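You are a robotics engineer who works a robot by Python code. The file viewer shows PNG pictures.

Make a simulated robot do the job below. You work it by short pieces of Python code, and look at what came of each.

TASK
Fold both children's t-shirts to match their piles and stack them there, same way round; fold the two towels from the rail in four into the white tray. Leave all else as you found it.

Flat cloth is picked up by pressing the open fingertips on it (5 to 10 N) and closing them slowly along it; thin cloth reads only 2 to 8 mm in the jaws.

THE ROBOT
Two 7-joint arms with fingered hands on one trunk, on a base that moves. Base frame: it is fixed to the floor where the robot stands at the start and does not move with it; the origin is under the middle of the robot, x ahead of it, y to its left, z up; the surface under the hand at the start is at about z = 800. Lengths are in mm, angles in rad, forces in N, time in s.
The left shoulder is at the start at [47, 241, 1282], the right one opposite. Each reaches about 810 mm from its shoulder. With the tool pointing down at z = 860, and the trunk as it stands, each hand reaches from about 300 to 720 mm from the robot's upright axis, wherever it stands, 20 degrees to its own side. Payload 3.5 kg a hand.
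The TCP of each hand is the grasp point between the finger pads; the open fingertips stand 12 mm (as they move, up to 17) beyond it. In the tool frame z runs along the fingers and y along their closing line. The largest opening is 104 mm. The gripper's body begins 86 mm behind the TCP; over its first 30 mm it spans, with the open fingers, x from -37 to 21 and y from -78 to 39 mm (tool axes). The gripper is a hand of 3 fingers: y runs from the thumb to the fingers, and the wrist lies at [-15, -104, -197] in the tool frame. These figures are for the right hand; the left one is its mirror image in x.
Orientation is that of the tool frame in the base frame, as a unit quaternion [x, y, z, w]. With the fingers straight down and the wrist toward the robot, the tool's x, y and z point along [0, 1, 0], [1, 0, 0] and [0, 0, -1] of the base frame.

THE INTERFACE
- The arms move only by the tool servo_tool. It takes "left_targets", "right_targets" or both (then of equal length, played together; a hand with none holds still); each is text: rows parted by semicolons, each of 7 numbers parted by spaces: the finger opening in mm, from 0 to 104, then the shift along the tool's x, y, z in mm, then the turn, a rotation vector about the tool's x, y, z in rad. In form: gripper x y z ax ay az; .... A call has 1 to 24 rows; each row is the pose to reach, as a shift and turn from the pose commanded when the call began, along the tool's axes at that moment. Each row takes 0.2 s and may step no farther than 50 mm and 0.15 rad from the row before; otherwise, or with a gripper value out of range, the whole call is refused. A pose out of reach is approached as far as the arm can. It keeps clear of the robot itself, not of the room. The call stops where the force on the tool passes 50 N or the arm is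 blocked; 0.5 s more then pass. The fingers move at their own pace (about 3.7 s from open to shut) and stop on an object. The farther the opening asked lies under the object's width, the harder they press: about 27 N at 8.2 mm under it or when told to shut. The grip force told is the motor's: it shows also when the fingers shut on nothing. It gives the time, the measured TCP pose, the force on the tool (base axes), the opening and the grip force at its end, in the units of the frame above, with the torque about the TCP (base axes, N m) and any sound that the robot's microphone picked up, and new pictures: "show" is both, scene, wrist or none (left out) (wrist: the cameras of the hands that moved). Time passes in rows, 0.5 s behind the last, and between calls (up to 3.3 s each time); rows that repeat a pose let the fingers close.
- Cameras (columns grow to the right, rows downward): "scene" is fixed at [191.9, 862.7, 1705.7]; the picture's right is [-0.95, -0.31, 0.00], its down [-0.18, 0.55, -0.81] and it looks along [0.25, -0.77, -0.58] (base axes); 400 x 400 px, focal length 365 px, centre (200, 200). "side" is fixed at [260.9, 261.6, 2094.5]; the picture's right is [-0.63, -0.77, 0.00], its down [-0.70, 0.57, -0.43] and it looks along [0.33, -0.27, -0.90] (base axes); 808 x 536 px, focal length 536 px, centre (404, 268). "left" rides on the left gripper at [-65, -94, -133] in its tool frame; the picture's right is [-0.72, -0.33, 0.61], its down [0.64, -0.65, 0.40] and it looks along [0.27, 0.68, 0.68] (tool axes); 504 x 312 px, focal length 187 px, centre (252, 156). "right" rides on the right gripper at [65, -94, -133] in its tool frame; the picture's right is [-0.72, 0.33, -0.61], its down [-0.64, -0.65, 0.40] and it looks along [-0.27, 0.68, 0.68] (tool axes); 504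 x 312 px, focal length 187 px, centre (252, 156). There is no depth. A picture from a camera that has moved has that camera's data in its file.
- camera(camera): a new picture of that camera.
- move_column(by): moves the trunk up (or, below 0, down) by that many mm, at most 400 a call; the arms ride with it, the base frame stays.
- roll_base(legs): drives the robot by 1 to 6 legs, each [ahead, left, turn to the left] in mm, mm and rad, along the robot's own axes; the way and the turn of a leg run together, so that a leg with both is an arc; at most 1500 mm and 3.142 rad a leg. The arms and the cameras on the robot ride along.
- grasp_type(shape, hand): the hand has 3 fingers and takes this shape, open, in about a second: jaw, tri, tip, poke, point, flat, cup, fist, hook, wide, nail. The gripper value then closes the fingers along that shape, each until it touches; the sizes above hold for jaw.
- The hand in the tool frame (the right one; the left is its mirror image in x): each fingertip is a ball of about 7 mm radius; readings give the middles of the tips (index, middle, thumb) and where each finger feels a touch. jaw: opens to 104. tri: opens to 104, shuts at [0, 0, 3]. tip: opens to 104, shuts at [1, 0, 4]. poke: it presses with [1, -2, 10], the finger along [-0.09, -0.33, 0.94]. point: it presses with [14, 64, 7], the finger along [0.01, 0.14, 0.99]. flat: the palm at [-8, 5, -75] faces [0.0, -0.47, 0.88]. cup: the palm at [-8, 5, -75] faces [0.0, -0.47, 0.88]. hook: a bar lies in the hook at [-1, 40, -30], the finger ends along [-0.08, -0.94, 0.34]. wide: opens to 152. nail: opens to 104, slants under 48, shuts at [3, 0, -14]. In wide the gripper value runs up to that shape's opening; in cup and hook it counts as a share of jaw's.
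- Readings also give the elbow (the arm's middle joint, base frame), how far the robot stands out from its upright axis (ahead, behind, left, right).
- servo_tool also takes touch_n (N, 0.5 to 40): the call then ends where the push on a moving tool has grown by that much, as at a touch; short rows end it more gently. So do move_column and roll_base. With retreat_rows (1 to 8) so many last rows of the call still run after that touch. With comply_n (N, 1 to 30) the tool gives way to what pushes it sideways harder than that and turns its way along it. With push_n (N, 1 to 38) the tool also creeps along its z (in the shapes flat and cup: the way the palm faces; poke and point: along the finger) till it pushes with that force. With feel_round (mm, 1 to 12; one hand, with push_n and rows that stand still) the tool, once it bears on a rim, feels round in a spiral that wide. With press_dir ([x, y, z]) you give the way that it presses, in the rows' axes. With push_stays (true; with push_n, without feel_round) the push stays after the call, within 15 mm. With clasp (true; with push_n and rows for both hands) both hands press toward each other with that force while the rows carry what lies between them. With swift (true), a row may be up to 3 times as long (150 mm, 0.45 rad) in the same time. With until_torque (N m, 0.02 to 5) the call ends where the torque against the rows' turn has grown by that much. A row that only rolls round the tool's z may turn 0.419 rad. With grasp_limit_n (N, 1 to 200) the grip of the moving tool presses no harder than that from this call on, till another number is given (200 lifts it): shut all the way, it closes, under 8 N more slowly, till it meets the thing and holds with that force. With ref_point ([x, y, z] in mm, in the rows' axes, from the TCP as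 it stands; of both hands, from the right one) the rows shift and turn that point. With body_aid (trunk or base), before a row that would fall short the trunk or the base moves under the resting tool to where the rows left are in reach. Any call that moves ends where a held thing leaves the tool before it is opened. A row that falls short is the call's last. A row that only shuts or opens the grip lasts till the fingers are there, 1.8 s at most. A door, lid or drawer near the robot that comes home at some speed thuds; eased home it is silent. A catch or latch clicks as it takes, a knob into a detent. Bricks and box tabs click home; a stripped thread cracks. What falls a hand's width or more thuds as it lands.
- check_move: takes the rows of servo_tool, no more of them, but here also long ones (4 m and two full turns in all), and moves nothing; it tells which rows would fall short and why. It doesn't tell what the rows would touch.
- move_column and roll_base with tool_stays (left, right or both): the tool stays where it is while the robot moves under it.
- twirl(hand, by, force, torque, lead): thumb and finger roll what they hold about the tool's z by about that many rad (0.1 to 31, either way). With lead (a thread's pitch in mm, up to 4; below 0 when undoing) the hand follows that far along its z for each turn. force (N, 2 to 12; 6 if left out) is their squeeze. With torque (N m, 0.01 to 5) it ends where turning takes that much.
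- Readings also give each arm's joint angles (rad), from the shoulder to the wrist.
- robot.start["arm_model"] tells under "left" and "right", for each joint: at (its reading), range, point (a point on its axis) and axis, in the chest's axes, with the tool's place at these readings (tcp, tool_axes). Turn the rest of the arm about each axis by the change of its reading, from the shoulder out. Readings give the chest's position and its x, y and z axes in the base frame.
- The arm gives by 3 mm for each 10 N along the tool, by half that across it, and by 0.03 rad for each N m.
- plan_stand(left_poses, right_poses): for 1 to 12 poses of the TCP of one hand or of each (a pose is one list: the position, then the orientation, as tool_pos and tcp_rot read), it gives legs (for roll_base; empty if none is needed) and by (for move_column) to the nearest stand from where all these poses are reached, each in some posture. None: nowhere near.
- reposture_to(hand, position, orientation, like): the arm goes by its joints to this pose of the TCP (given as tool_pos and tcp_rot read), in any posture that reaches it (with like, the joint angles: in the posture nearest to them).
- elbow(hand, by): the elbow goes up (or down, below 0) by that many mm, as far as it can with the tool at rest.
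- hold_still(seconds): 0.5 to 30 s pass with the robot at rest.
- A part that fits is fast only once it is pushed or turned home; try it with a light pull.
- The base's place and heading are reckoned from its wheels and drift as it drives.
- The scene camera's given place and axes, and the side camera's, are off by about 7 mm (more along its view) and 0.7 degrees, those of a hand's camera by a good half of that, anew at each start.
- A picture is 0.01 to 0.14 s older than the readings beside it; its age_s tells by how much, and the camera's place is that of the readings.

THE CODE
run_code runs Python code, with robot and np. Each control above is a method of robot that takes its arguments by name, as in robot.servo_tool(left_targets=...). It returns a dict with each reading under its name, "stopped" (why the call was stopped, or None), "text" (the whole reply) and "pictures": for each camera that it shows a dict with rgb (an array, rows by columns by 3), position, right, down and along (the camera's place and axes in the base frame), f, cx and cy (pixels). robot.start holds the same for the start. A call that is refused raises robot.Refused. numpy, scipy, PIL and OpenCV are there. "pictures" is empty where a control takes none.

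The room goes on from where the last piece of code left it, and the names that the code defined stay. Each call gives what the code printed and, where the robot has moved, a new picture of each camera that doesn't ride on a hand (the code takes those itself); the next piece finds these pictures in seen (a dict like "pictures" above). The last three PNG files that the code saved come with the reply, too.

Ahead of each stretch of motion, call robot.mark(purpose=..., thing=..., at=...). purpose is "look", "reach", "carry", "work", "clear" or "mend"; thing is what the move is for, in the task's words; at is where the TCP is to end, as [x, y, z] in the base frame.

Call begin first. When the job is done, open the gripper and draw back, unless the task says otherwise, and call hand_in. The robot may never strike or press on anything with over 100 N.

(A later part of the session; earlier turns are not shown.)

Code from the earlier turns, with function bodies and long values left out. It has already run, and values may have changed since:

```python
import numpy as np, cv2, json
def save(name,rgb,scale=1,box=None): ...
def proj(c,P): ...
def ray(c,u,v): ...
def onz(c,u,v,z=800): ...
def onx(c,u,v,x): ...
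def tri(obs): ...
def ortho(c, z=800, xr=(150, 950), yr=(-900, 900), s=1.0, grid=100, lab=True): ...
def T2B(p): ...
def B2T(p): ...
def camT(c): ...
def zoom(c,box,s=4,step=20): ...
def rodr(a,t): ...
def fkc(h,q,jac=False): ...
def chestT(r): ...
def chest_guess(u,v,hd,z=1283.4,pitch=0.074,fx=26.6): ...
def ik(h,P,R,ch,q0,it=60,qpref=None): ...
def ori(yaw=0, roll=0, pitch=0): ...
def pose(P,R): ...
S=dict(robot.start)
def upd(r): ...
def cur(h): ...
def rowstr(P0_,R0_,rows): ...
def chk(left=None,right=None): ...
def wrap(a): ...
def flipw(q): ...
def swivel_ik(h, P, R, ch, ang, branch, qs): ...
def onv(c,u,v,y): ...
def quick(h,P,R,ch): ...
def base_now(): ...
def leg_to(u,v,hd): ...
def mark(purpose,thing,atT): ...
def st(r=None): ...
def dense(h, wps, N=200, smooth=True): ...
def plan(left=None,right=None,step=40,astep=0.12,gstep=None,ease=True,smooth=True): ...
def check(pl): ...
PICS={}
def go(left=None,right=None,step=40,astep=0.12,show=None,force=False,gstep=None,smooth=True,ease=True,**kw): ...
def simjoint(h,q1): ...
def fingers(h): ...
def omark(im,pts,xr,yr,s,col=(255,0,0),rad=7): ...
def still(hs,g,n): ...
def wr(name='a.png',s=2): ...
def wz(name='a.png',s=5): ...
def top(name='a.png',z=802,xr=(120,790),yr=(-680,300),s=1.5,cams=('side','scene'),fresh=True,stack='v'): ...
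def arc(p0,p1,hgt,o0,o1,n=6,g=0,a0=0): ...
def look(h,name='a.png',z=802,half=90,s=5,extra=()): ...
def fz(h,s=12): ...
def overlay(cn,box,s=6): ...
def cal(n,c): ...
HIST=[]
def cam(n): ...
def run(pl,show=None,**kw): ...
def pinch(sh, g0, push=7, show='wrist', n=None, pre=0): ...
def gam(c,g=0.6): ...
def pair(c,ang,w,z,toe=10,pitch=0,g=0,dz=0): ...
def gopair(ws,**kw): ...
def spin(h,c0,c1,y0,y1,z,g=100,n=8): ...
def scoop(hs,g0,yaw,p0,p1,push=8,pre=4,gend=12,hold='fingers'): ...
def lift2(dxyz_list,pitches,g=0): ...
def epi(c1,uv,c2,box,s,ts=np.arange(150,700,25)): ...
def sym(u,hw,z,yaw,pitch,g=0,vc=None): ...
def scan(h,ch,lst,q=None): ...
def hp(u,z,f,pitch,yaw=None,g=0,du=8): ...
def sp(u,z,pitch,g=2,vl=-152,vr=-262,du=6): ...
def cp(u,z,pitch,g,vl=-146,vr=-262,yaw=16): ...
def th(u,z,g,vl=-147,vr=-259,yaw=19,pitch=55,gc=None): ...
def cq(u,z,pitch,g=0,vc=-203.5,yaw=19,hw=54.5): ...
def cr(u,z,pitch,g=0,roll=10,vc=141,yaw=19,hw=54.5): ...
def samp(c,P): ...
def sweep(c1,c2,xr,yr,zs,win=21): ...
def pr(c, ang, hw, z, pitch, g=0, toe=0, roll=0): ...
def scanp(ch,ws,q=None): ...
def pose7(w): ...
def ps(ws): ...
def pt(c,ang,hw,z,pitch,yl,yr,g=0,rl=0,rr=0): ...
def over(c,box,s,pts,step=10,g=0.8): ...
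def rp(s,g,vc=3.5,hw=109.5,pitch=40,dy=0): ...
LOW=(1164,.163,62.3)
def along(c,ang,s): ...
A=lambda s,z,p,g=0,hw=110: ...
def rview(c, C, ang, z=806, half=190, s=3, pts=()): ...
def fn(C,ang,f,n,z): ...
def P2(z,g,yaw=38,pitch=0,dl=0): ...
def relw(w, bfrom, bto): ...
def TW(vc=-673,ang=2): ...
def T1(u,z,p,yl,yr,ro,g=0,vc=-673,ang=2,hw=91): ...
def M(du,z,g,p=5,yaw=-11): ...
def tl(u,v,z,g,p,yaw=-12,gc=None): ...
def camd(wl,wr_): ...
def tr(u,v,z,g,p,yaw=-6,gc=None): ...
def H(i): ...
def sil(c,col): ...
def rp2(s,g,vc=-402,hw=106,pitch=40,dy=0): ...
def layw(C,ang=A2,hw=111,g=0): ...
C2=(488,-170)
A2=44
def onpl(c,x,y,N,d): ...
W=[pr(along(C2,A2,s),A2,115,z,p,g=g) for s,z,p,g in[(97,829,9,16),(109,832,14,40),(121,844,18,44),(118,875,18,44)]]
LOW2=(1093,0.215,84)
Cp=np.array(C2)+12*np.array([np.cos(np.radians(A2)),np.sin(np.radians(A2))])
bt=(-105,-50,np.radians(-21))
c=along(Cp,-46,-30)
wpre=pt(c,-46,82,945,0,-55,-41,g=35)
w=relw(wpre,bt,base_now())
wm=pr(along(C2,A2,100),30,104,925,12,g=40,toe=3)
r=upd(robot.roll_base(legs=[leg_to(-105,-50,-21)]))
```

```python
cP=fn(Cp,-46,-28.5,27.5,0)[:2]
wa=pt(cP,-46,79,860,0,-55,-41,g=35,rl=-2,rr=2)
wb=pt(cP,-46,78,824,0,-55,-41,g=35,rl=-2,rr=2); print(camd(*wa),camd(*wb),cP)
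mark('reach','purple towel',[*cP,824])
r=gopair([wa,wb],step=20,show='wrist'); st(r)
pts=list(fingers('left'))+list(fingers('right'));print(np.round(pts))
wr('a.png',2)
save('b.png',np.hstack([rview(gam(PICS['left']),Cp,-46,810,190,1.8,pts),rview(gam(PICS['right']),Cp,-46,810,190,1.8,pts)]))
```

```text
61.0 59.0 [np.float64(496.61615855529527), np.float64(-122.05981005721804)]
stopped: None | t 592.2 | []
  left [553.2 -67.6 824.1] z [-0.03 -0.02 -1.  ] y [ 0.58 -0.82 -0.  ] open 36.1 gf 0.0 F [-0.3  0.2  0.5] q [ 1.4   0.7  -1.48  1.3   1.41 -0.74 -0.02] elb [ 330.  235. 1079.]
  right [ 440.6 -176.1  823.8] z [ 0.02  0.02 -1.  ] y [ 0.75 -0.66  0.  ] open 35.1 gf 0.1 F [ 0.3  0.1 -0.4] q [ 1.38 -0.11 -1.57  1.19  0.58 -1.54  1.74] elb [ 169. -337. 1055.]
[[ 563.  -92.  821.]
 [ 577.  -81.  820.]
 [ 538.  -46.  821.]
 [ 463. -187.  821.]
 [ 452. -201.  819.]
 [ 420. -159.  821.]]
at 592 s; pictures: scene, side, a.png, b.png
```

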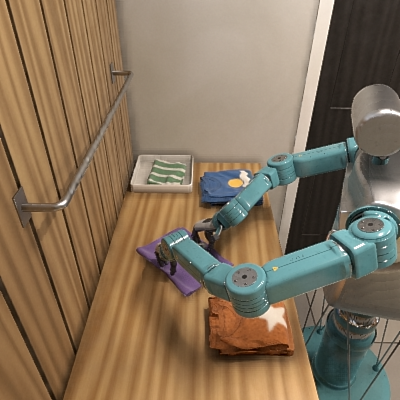

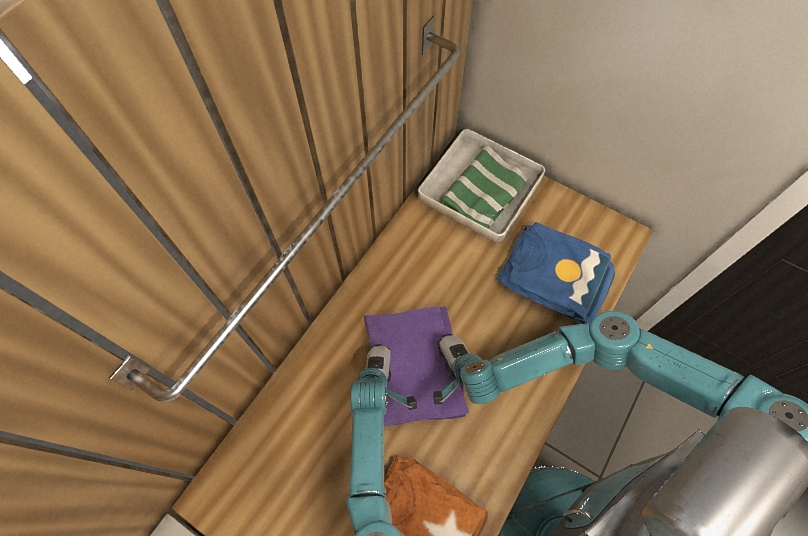

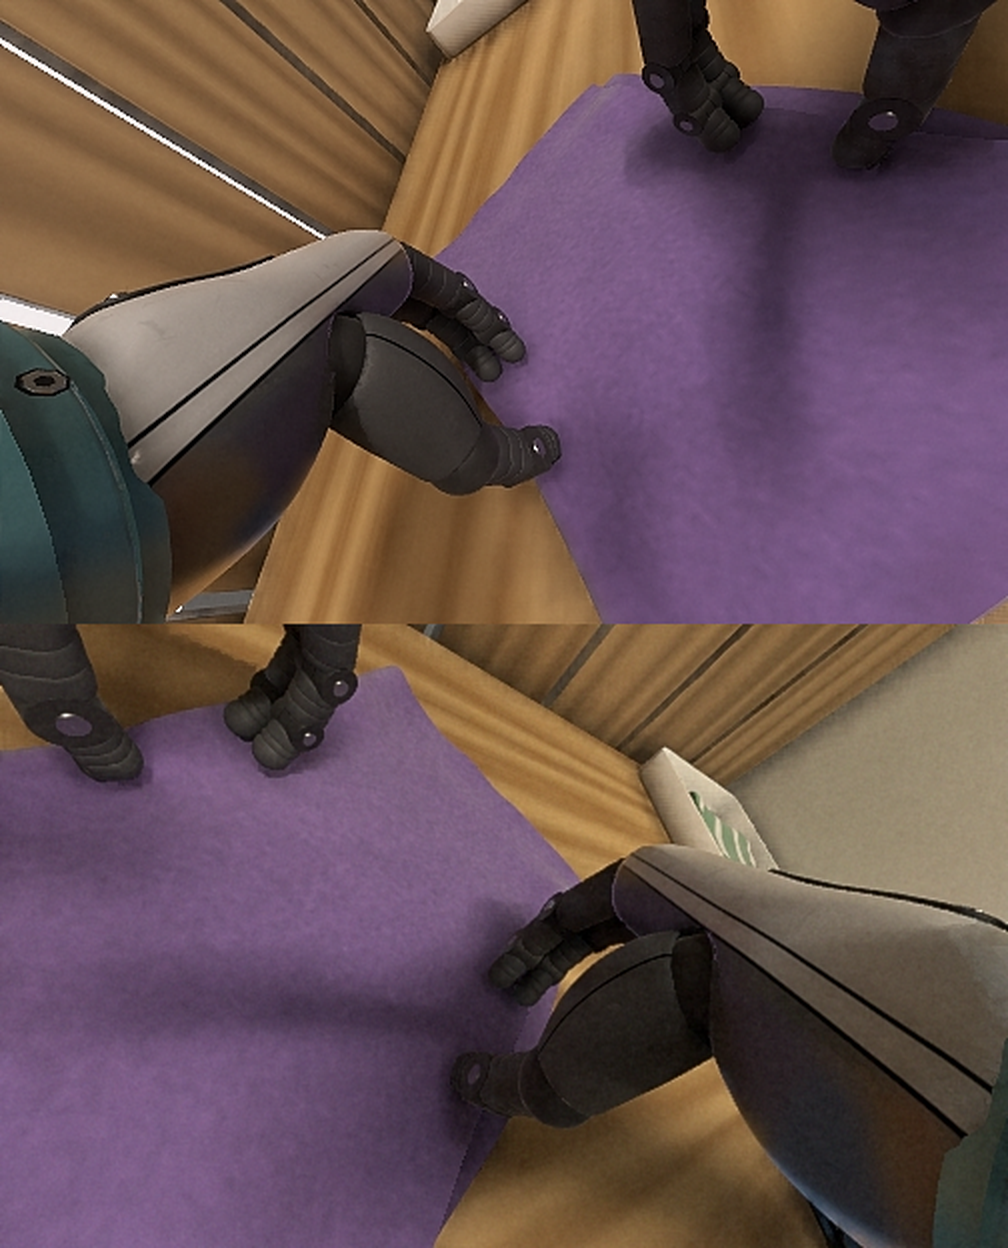

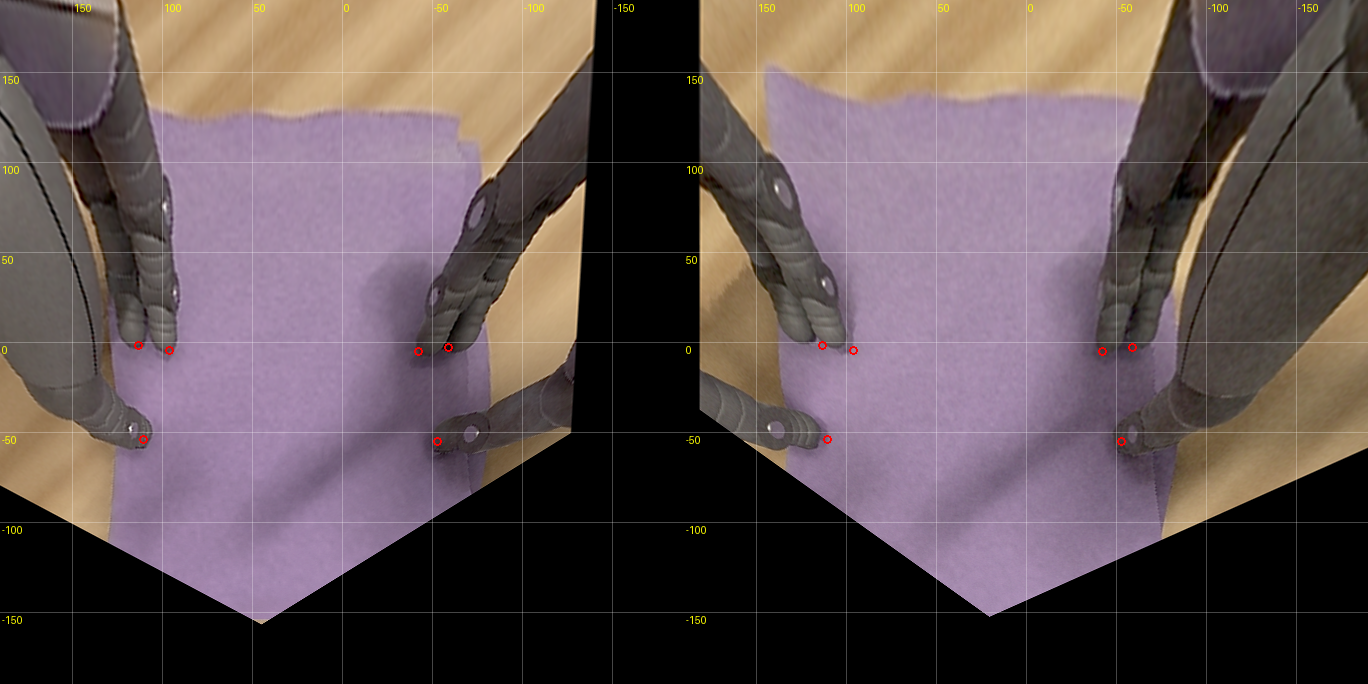

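```python
r=pinch({'left':0,'right':0},35,push=8,pre=4); st(r)
cam('side');cam('scene');wr('a.png',2)
print(fingers('left').round(),fingers('right').round())
save('b.png',np.hstack([rview(gam(PICS['side']),Cp,-46,808,190,1.8),rview(gam(PICS['scene']),Cp,-46,808,190,1.8)]))
```

```text
stopped: None | t 596.5 | []
  left [551.7 -70.  815.8] z [-0.02 -0.02 -1.  ] y [ 0.57 -0.82  0.01] open 9.2 gf 26.4 F [-2.7 -1.6  8.4] q [ 1.38  0.7  -1.48  1.29  1.4  -0.72 -0.03] elb [ 329.  233. 1073.]
  right [ 442.  -175.2  815.8] z [ 0.03  0.02 -1.  ] y [ 0.75 -0.66  0.01] open 8.2 gf 27.0 F [2.8 0.9 8.5] q [ 1.36 -0.12 -1.58  1.17  0.56 -1.52  1.74] elb [ 168. -333. 1050.]
[[556. -80. 812.]
 [565. -72. 815.]
 [549. -64. 814.]] [[ 452. -179.  813.]
 [ 441. -189.  814.]
 [ 439. -172.  816.]]
at 597 s; pictures: scene, side, a.png, b.png
```

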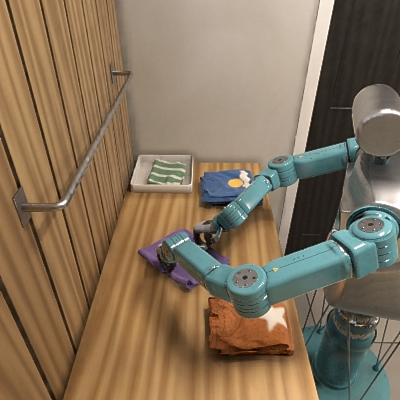

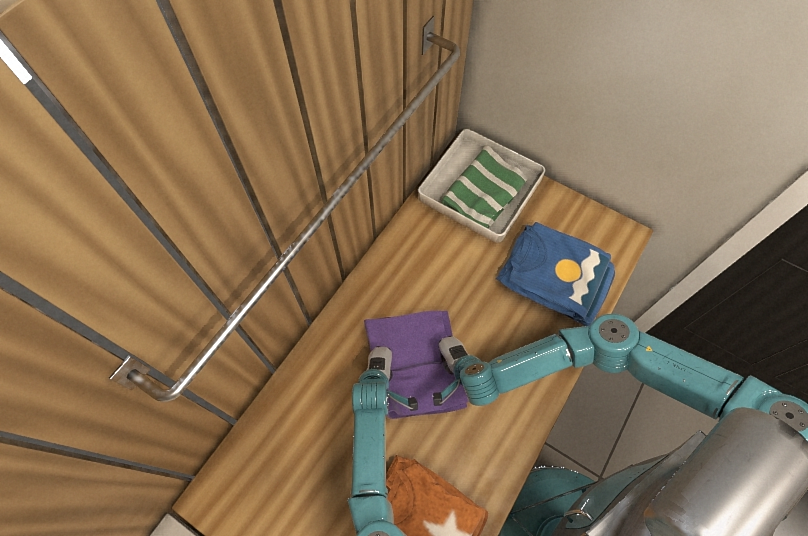

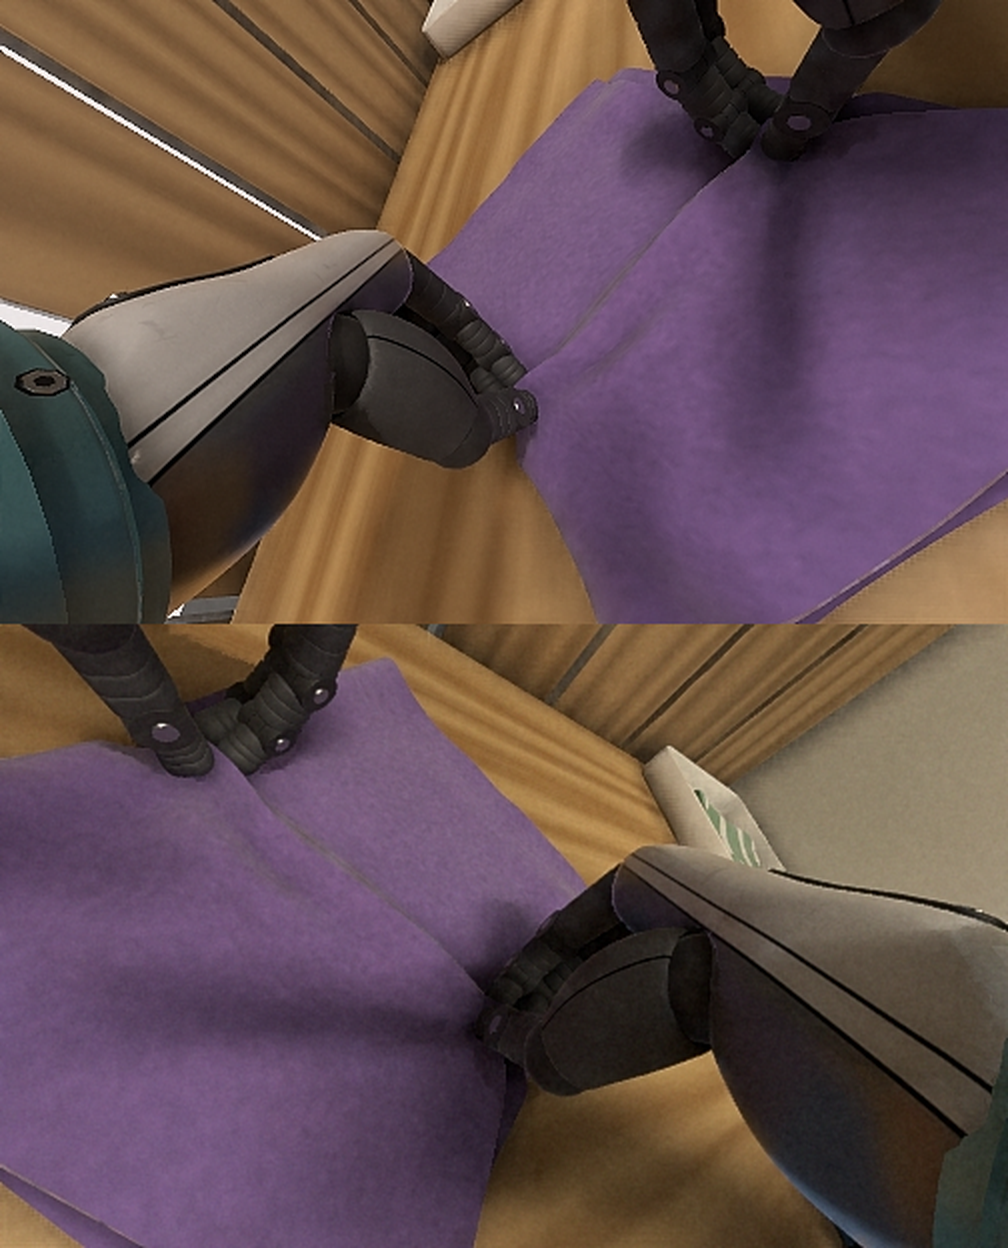

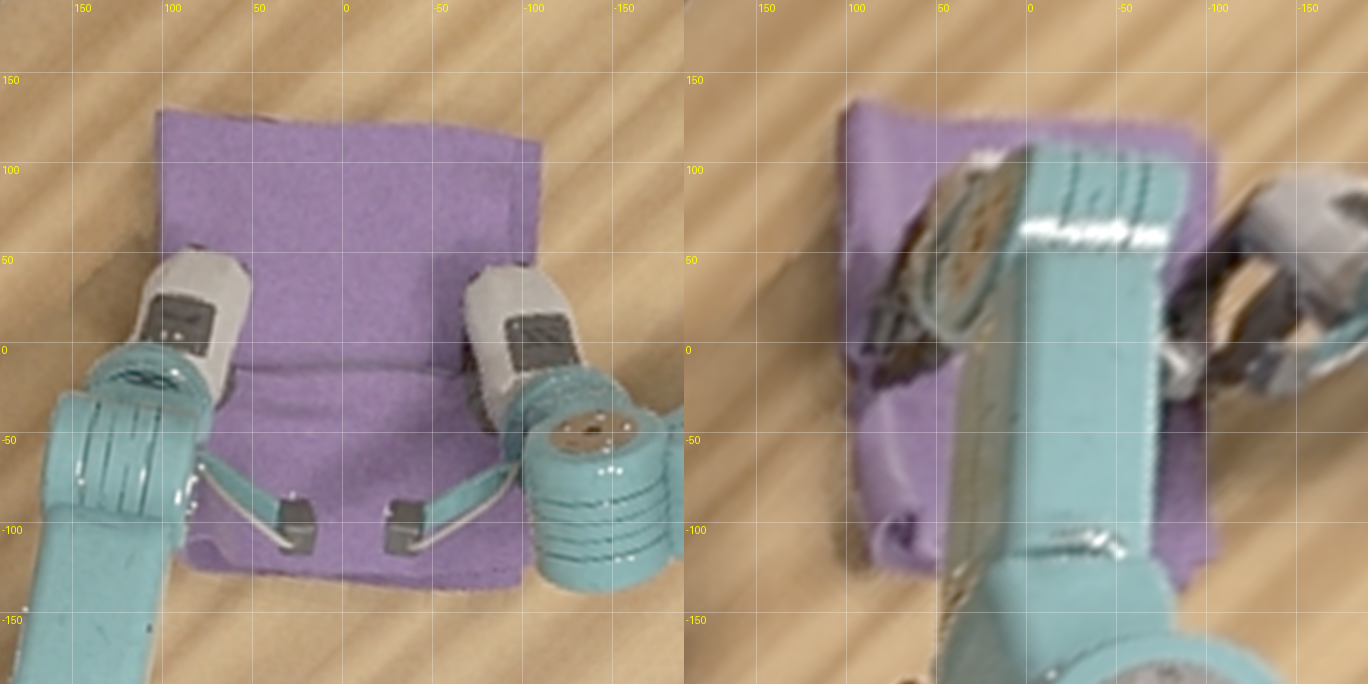

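```python
ws=[pt(cP,-46,77.5,z,0,-55,-41,rl=-2,rr=2) for z in(850,900,975)]
mark('work','purple towel',[*cP,975])
r=gopair(ws,step=11,show='wrist'); st(r)
cam('side');cam('scene');wr('a.png',2)
save('b.png',zoom(gam(PICS['scene'],.8),(120,170,250,310),6,10))
save('c.png',zoom(gam(PICS['side'],.8),(340,300,500,440),6,10))
```

```text
!! left off by 5.9
!! right off by 5.2
stopped: None | t 600.5 | []
  left [553.6 -67.  969.4] z [-0.03 -0.02 -1.  ] y [ 0.58 -0.82 -0.  ] open 5.3 gf 27.0 F [-1.2 -0.4 -0.3] q [ 1.63  0.76 -1.37  1.42  1.49 -1.04  0.04] elb [ 337.  247. 1138.]
  right [ 441.7 -176.6  969.9] z [ 0.01  0.03 -1.  ] y [ 0.75 -0.66 -0.01] open 7.7 gf 27.1 F [ 1.3  1.3 -1.7] q [ 1.74 -0.08 -1.54  1.31  0.93 -1.68  1.72] elb [ 185. -352. 1159.]
at 601 s; pictures: scene, side, a.png, b.png, c.png
```

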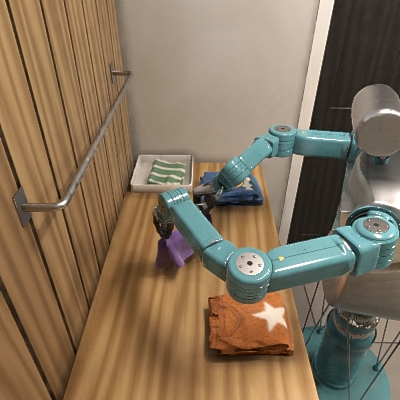

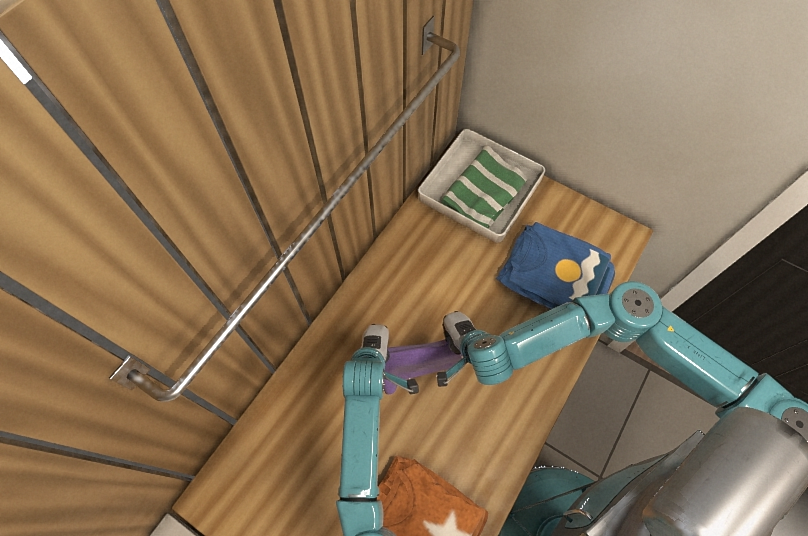

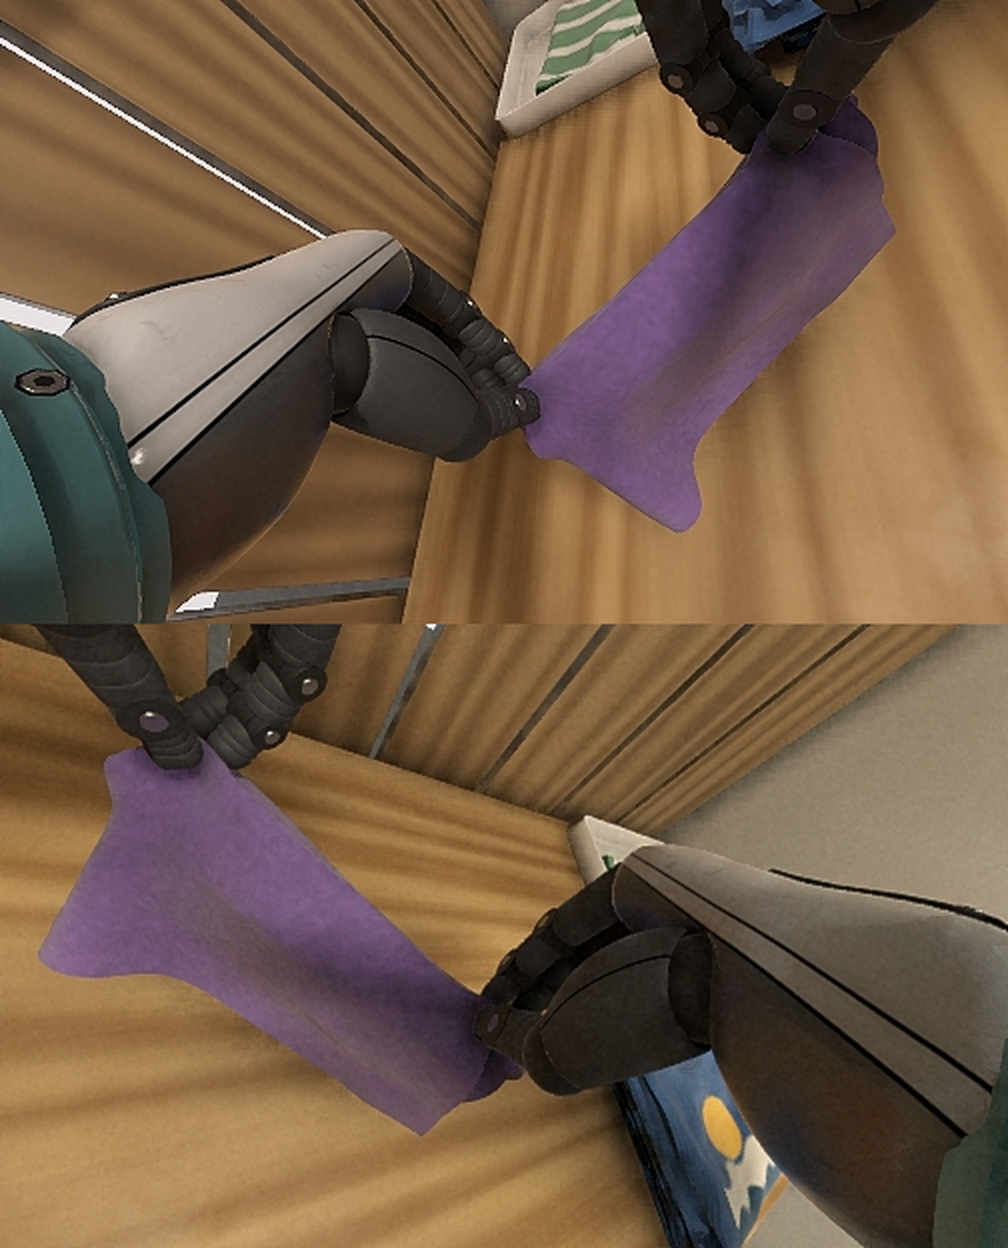

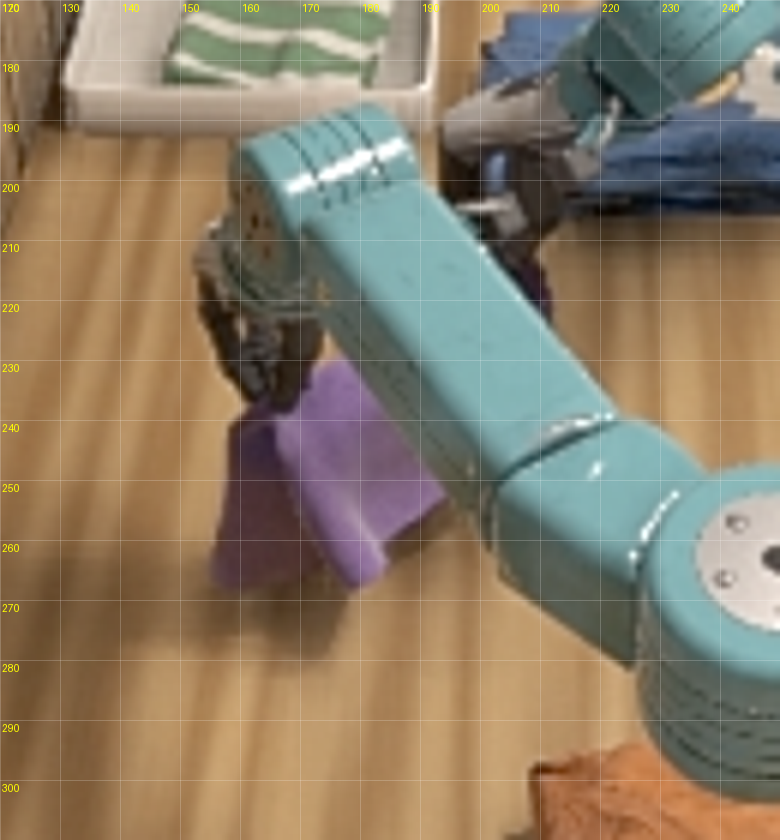

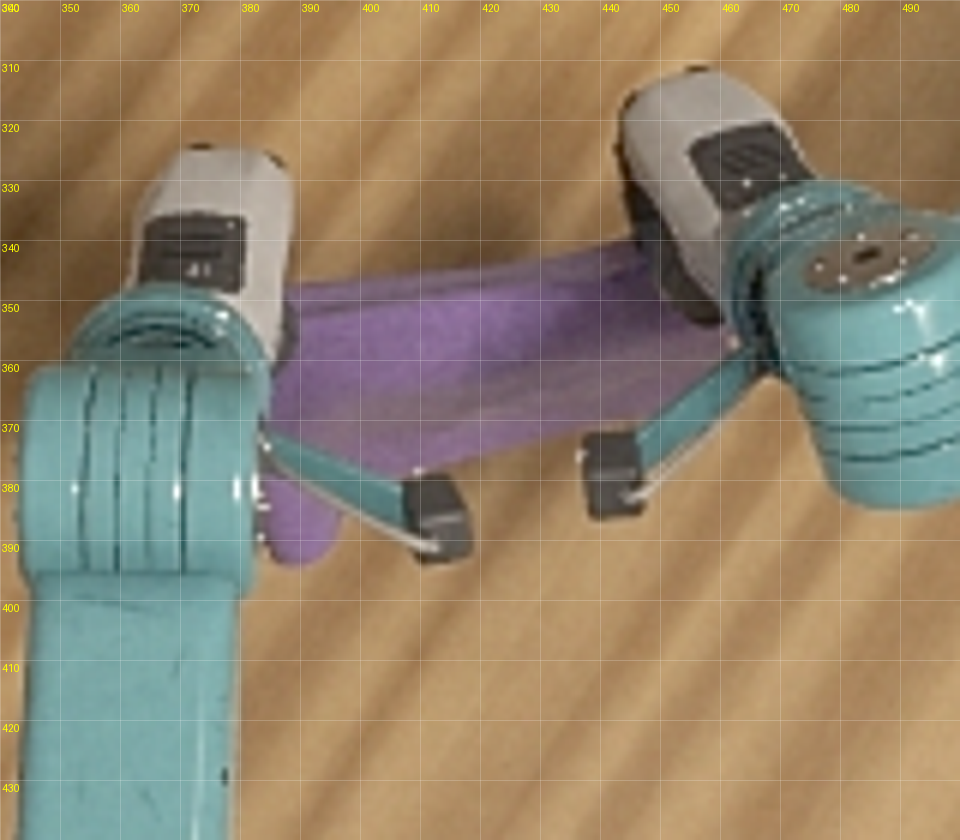

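```python
qL=np.array(S['left_joint angles']);qR=np.array(S['right_joint angles'])
bt=(-80,-335,np.radians(-18.5))
wc=pt((565,-660),1,77,1075,6,-17,-12,rl=-2,rr=-2); print(camd(*wc))
w=relw(wc,bt,base_now()); print([x[1].round() for x in w])
wm=pt(((cP[0]+w[0][1][0]/2+w[1][1][0]/2)/2,(cP[1]+w[0][1][1]/2+w[1][1][1]/2)/2),-23,77,1040,3,-37,-28,rl=-2,rr=0); print(camd(*wm))
q=scanp(chestT(S),[wm,w])
print('tray stand'); q=scanp(chest_guess(*bt,*LOW),[wc],q)
pl=plan([wm[0],w[0]],[wm[1],w[1]],step=22)
print([camd(a,b) for a,b in zip(pl['left'],pl['right'])]); print([round(np.linalg.norm(a[1]-b[1]),1) for a,b in zip(pl['left'],pl['right'])]); print(check(pl))
```

```text
50.0
[array([ 530., -313., 1075.]), array([ 529., -467., 1075.])]
49.0
   l [ 543. -185. 1040.] [ 1.77  0.44 -1.37  1.34  1.17 -1.19  0.65] err 0.0 0.0 elb [ 352.  151. 1173.] wr [ 465.  -99. 1231.] d 490
   r [ 483. -327. 1040.] [ 1.87  0.26 -1.52  1.32  1.02 -1.43  1.22] err 0.0 0.0 elb [ 149. -448. 1198.] wr [ 375. -286. 1231.] d 494
   l [ 530. -313. 1075.] [ 1.88 -0.1  -1.42  0.79  0.99 -1.29  0.97] err 0.0 0.0 elb [ 306.   -3. 1204.] wr [ 419. -253. 1260.] d 557
   r [ 529. -467. 1075.] [ 1.83  0.34 -1.35  0.88  1.14 -1.15  0.44] err 0.0 0.0 elb [ 136. -471. 1193.] wr [ 406. -447. 1261.] d 549
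tray stand
   l [ 564. -583. 1075.] [ 1.87 -0.08 -1.42  0.84  0.98 -1.3   0.99] err 0.0 0.0 elb [ 337. -276. 1205.] wr [ 451. -526. 1260.] d 553
   r [ 566. -737. 1075.] [ 1.8   0.34 -1.3   0.91  1.09 -1.18  0.45] err 0.0 0.0 elb [ 174. -754. 1189.] wr [ 443. -719. 1261.] d 547
[np.float64(58.0), np.float64(57.0), np.float64(55.0), np.float64(54.0), np.float64(53.0), np.float64(52.0), np.float64(51.0), np.float64(50.0), np.float64(49.0), np.float64(49.0), np.float64(48.0), np.float64(48.0), np.float64(48.0), np.float64(48.0), np.float64(49.0), np.float64(50.0)]
[np.float64(156.4), np.float64(155.9), np.float64(155.5), np.float64(155.1), np.float64(154.8), np.float64(154.5), np.float64(154.3), np.float64(154.1), np.float64(153.9), np.float64(153.8), np.float64(153.7), np.float64(153.6), np.float64(153.6), np.float64(153.7), np.float64(153.9), np.float64(154.0)]
every row is in reach
at 601 s; pictures: scene, side
```

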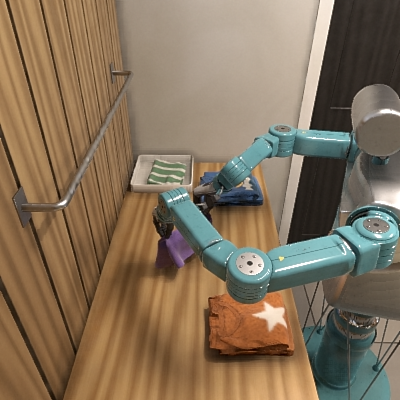

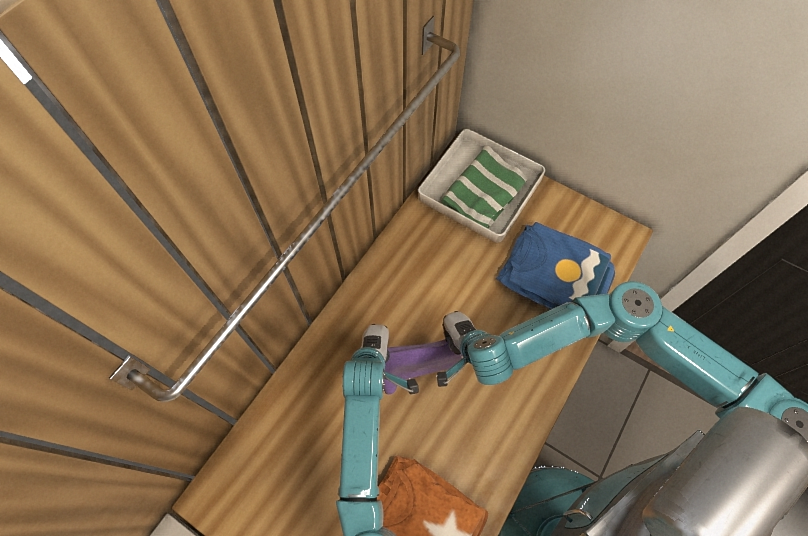

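```python
bt=(-81,-328,np.radians(-18.5))
wc=pt((560,-658),1,77,1075,6,-18,-10,rl=-3,rr=-1.5); print(camd(*wc))
w=relw(wc,bt,base_now())
wm=pt(((cP[0]+w[0][1][0]/2+w[1][1][0]/2)/2,(cP[1]+w[0][1][1]/2+w[1][1][1]/2)/2),-23,77,1040,3,-37.5,-26.5,rl=-2.5,rr=0.5); print(camd(*wm))
mark('carry','purple towel',[660,-670,862])
r=gopair([wm,w],step=22,show='wrist'); st(r)
if min(S['left_opening'],S['right_opening'])>3 and not r['stopped']:
    r=upd(robot.roll_base(legs=[leg_to(-81,-328,-18.5)])); st(r); print(np.round(base_now(),3))
for n in['side','scene','left','right']: cam(n)
wr('a.png',2)
pts=list(fingers('left'))+list(fingers('right'))
save('b.png',over(PICS['scene'],(120,90,230,200),8,pts,10))
save('c.png',over(PICS['side'],(410,100,580,250),6,pts,10))
```

```text
54.0
54.0
stopped: None | t 605.0 | []
  left [ 526.2 -318.1 1075.1] z [ 0.08 -0.08 -0.99] y [ 0.94 -0.32  0.1 ] open 5.2 gf 27.5 F [-0.2 -0.3 -0.2] q [ 1.9  -0.1  -1.47  0.8   1.05 -1.26  0.98] elb [ 305.   -1. 1210.]
  right [ 525.3 -471.1 1075.1] z [ 0.1  -0.05 -0.99] y [ 0.98 -0.19  0.1 ] open 3.2 gf 26.6 F [ 0.4  0.8 -1.1] q [ 1.83  0.37 -1.34  0.9   1.17 -1.14  0.4 ] elb [ 131. -478. 1192.]
stopped: None | t 608.0 | []
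  left [ 557.5 -582.5 1075. ] z [ 0.08 -0.08 -0.99] y [ 0.95 -0.3   0.1 ] open 5.1 gf 27.1 F [-0.1 -0.7  0.1] q [ 1.9  -0.09 -1.47  0.81  1.05 -1.26  0.98] elb [ 329. -271. 1210.]
  right [ 560.6 -736.2 1074.7] z [ 0.1  -0.04 -0.99] y [ 0.98 -0.17  0.11] open 3.2 gf 26.5 F [ 0.2  0.9 -0.9] q [ 1.83  0.37 -1.34  0.9   1.17 -1.14  0.4 ] elb [ 166. -751. 1192.]
[ -82.06 -324.73   -0.32]
at 609 s; pictures: scene, side, a.png, b.png, c.png
```

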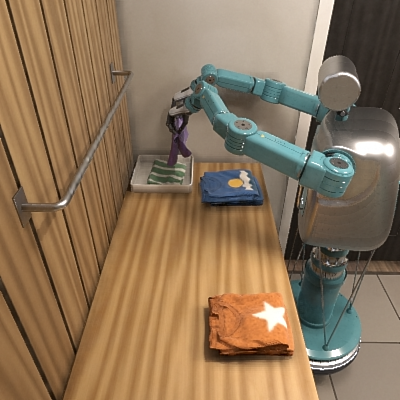

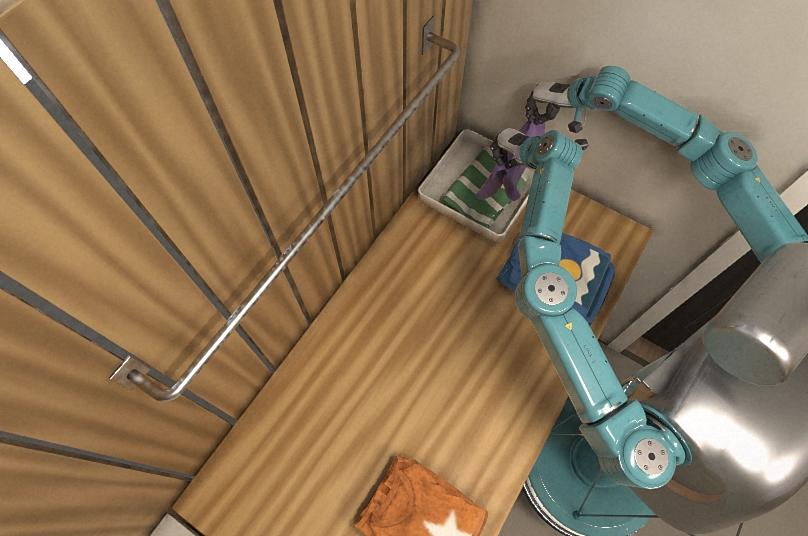

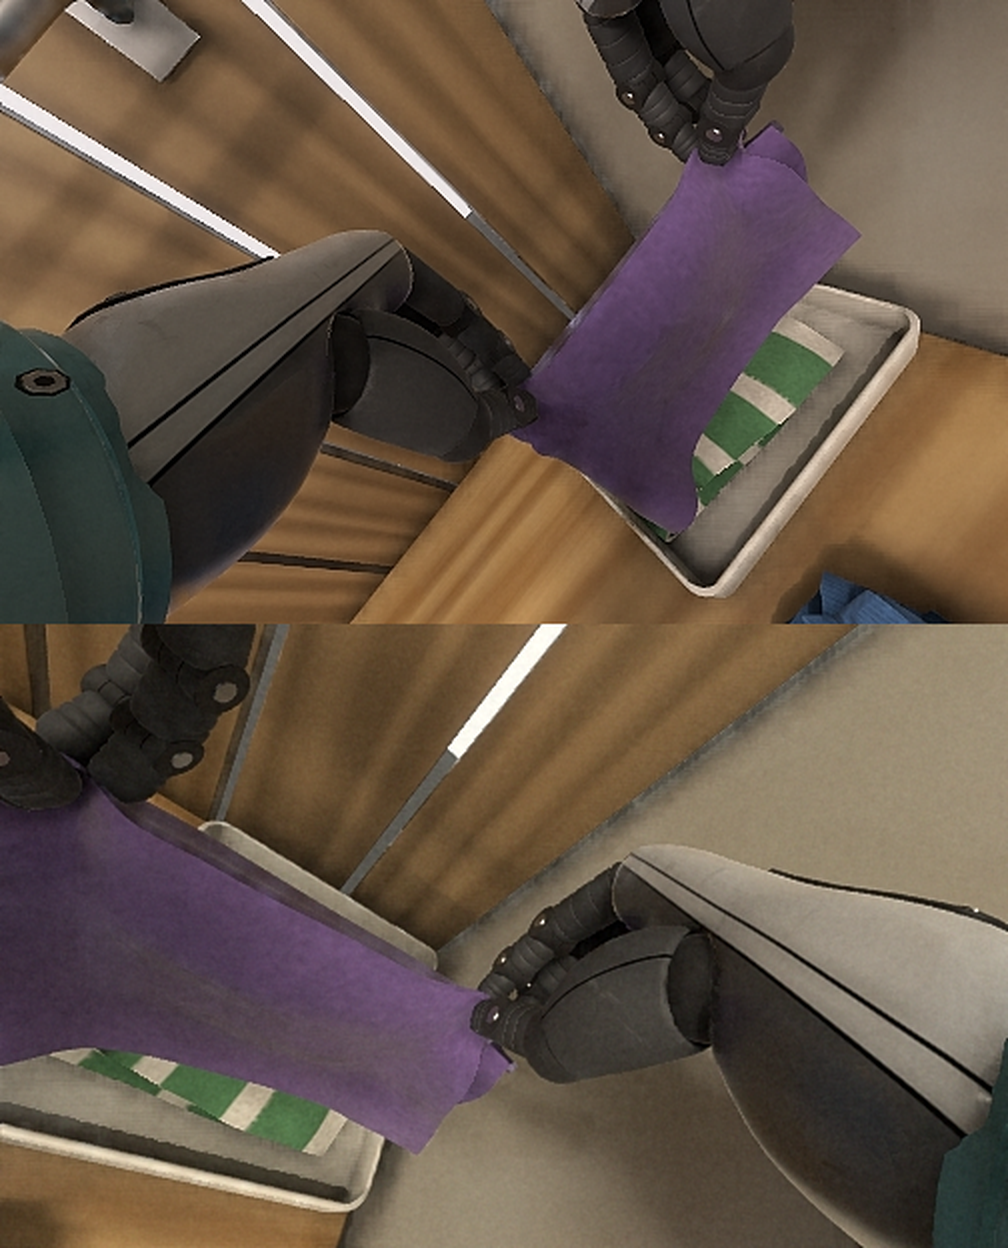

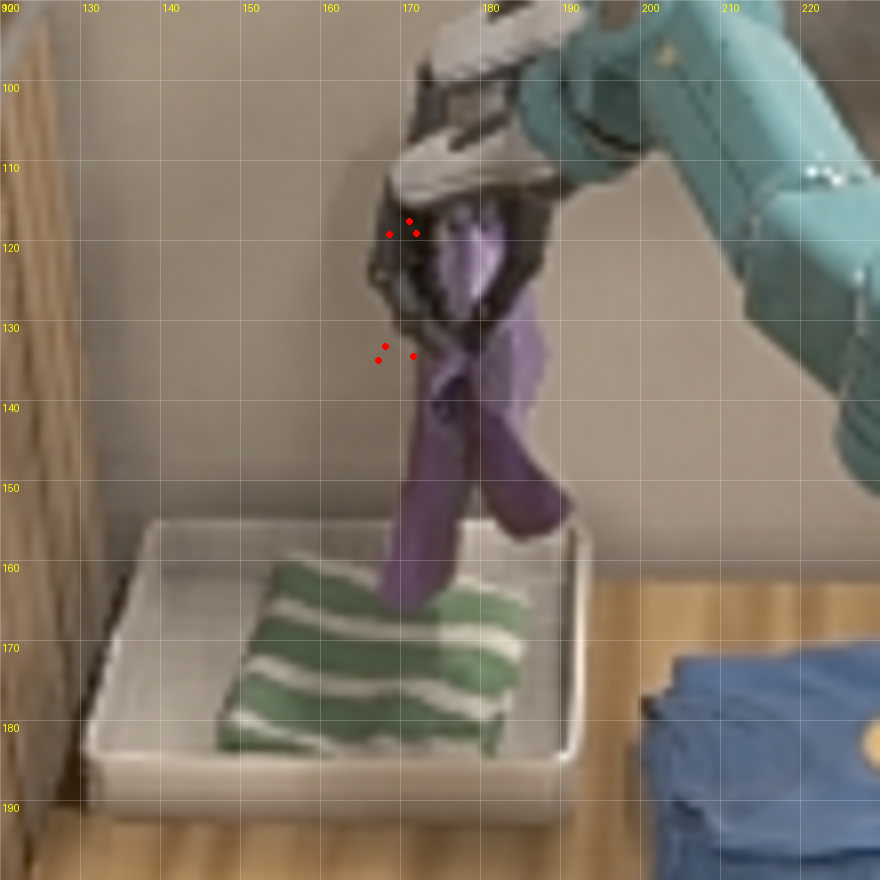

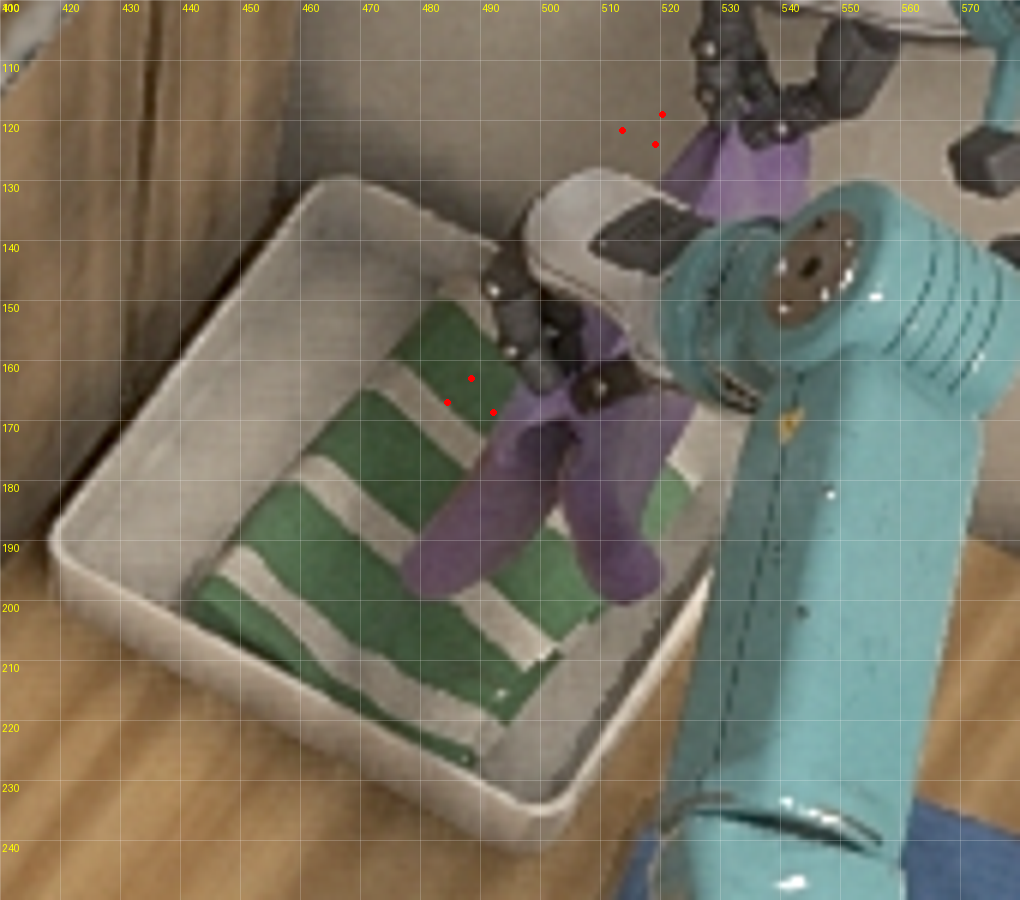

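```python
L,Rr=PICS['left'],PICS['right'];sc=PICS['scene'];sd=PICS['side']
prev=[c for n,t,c in HIST if n=='right' and abs(t-600.5)<1][-1];prevL=[c for n,t,c in HIST if n=='left' and abs(t-600.5)<1][-1]
save('a.png',np.vstack([np.hstack([zoom(gam(prev,.55),(190,160,290,280),5,0),zoom(gam(Rr,.55),(190,160,290,280),5,0)]),np.hstack([zoom(gam(prevL,.55),(360,30,460,130),5,0),zoom(gam(L,.55),(330,40,430,140),5,0)])]))
a=ortho(gam(L),842,(450,800),(-860,-500),1.9,50);b=ortho(gam(Rr),842,(450,800),(-860,-500),1.9,50)
save('b.png',np.hstack([a,b]))
print('green near-right',tri([(L,843/2,353/2),(Rr,322/2,(1153-624)/2)]),onz(L,843/2,353/2,818),onz(Rr,322/2,(1153-624)/2,818))
print('green near-left',onz(L,672/2,543/2,825))
print('purple near-right corner',tri([(L,860/2,236/2),(Rr,418/2,(1154-624)/2)]))
off=np.array([30,25,0])
print('left far end',tri([(sc,171.5,165.5),(sd,481,199)])[0]+off,'left near end',tri([(sc,187,157),(sd,514.5,200)])[0]+off)
print('L thumb true',tri([(sc,178,134),(sd,506,166)]),fingers('left')[2])
```

```text
green near-right (array([ 535.8, -762.6,  822. ]), array([0.1, 0.1])) [ 536.89 -764.21  818.  ] [ 536.5  -763.86  818.  ]
green near-left [ 543.65 -548.    825.  ]
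purple near-right corner (array([ 521.3, -764.3,  981. ]), array([1.6, 1.6]))
left far end [ 590.6 -561.7  926.4] left near end [ 519.2 -590.4  950.2]
L thumb true (array([ 529.7, -614.2, 1058.7]), array([1.2, 1.2])) [ 551.64 -580.03 1071.9 ]
at 609 s; pictures: a.png, b.png
```

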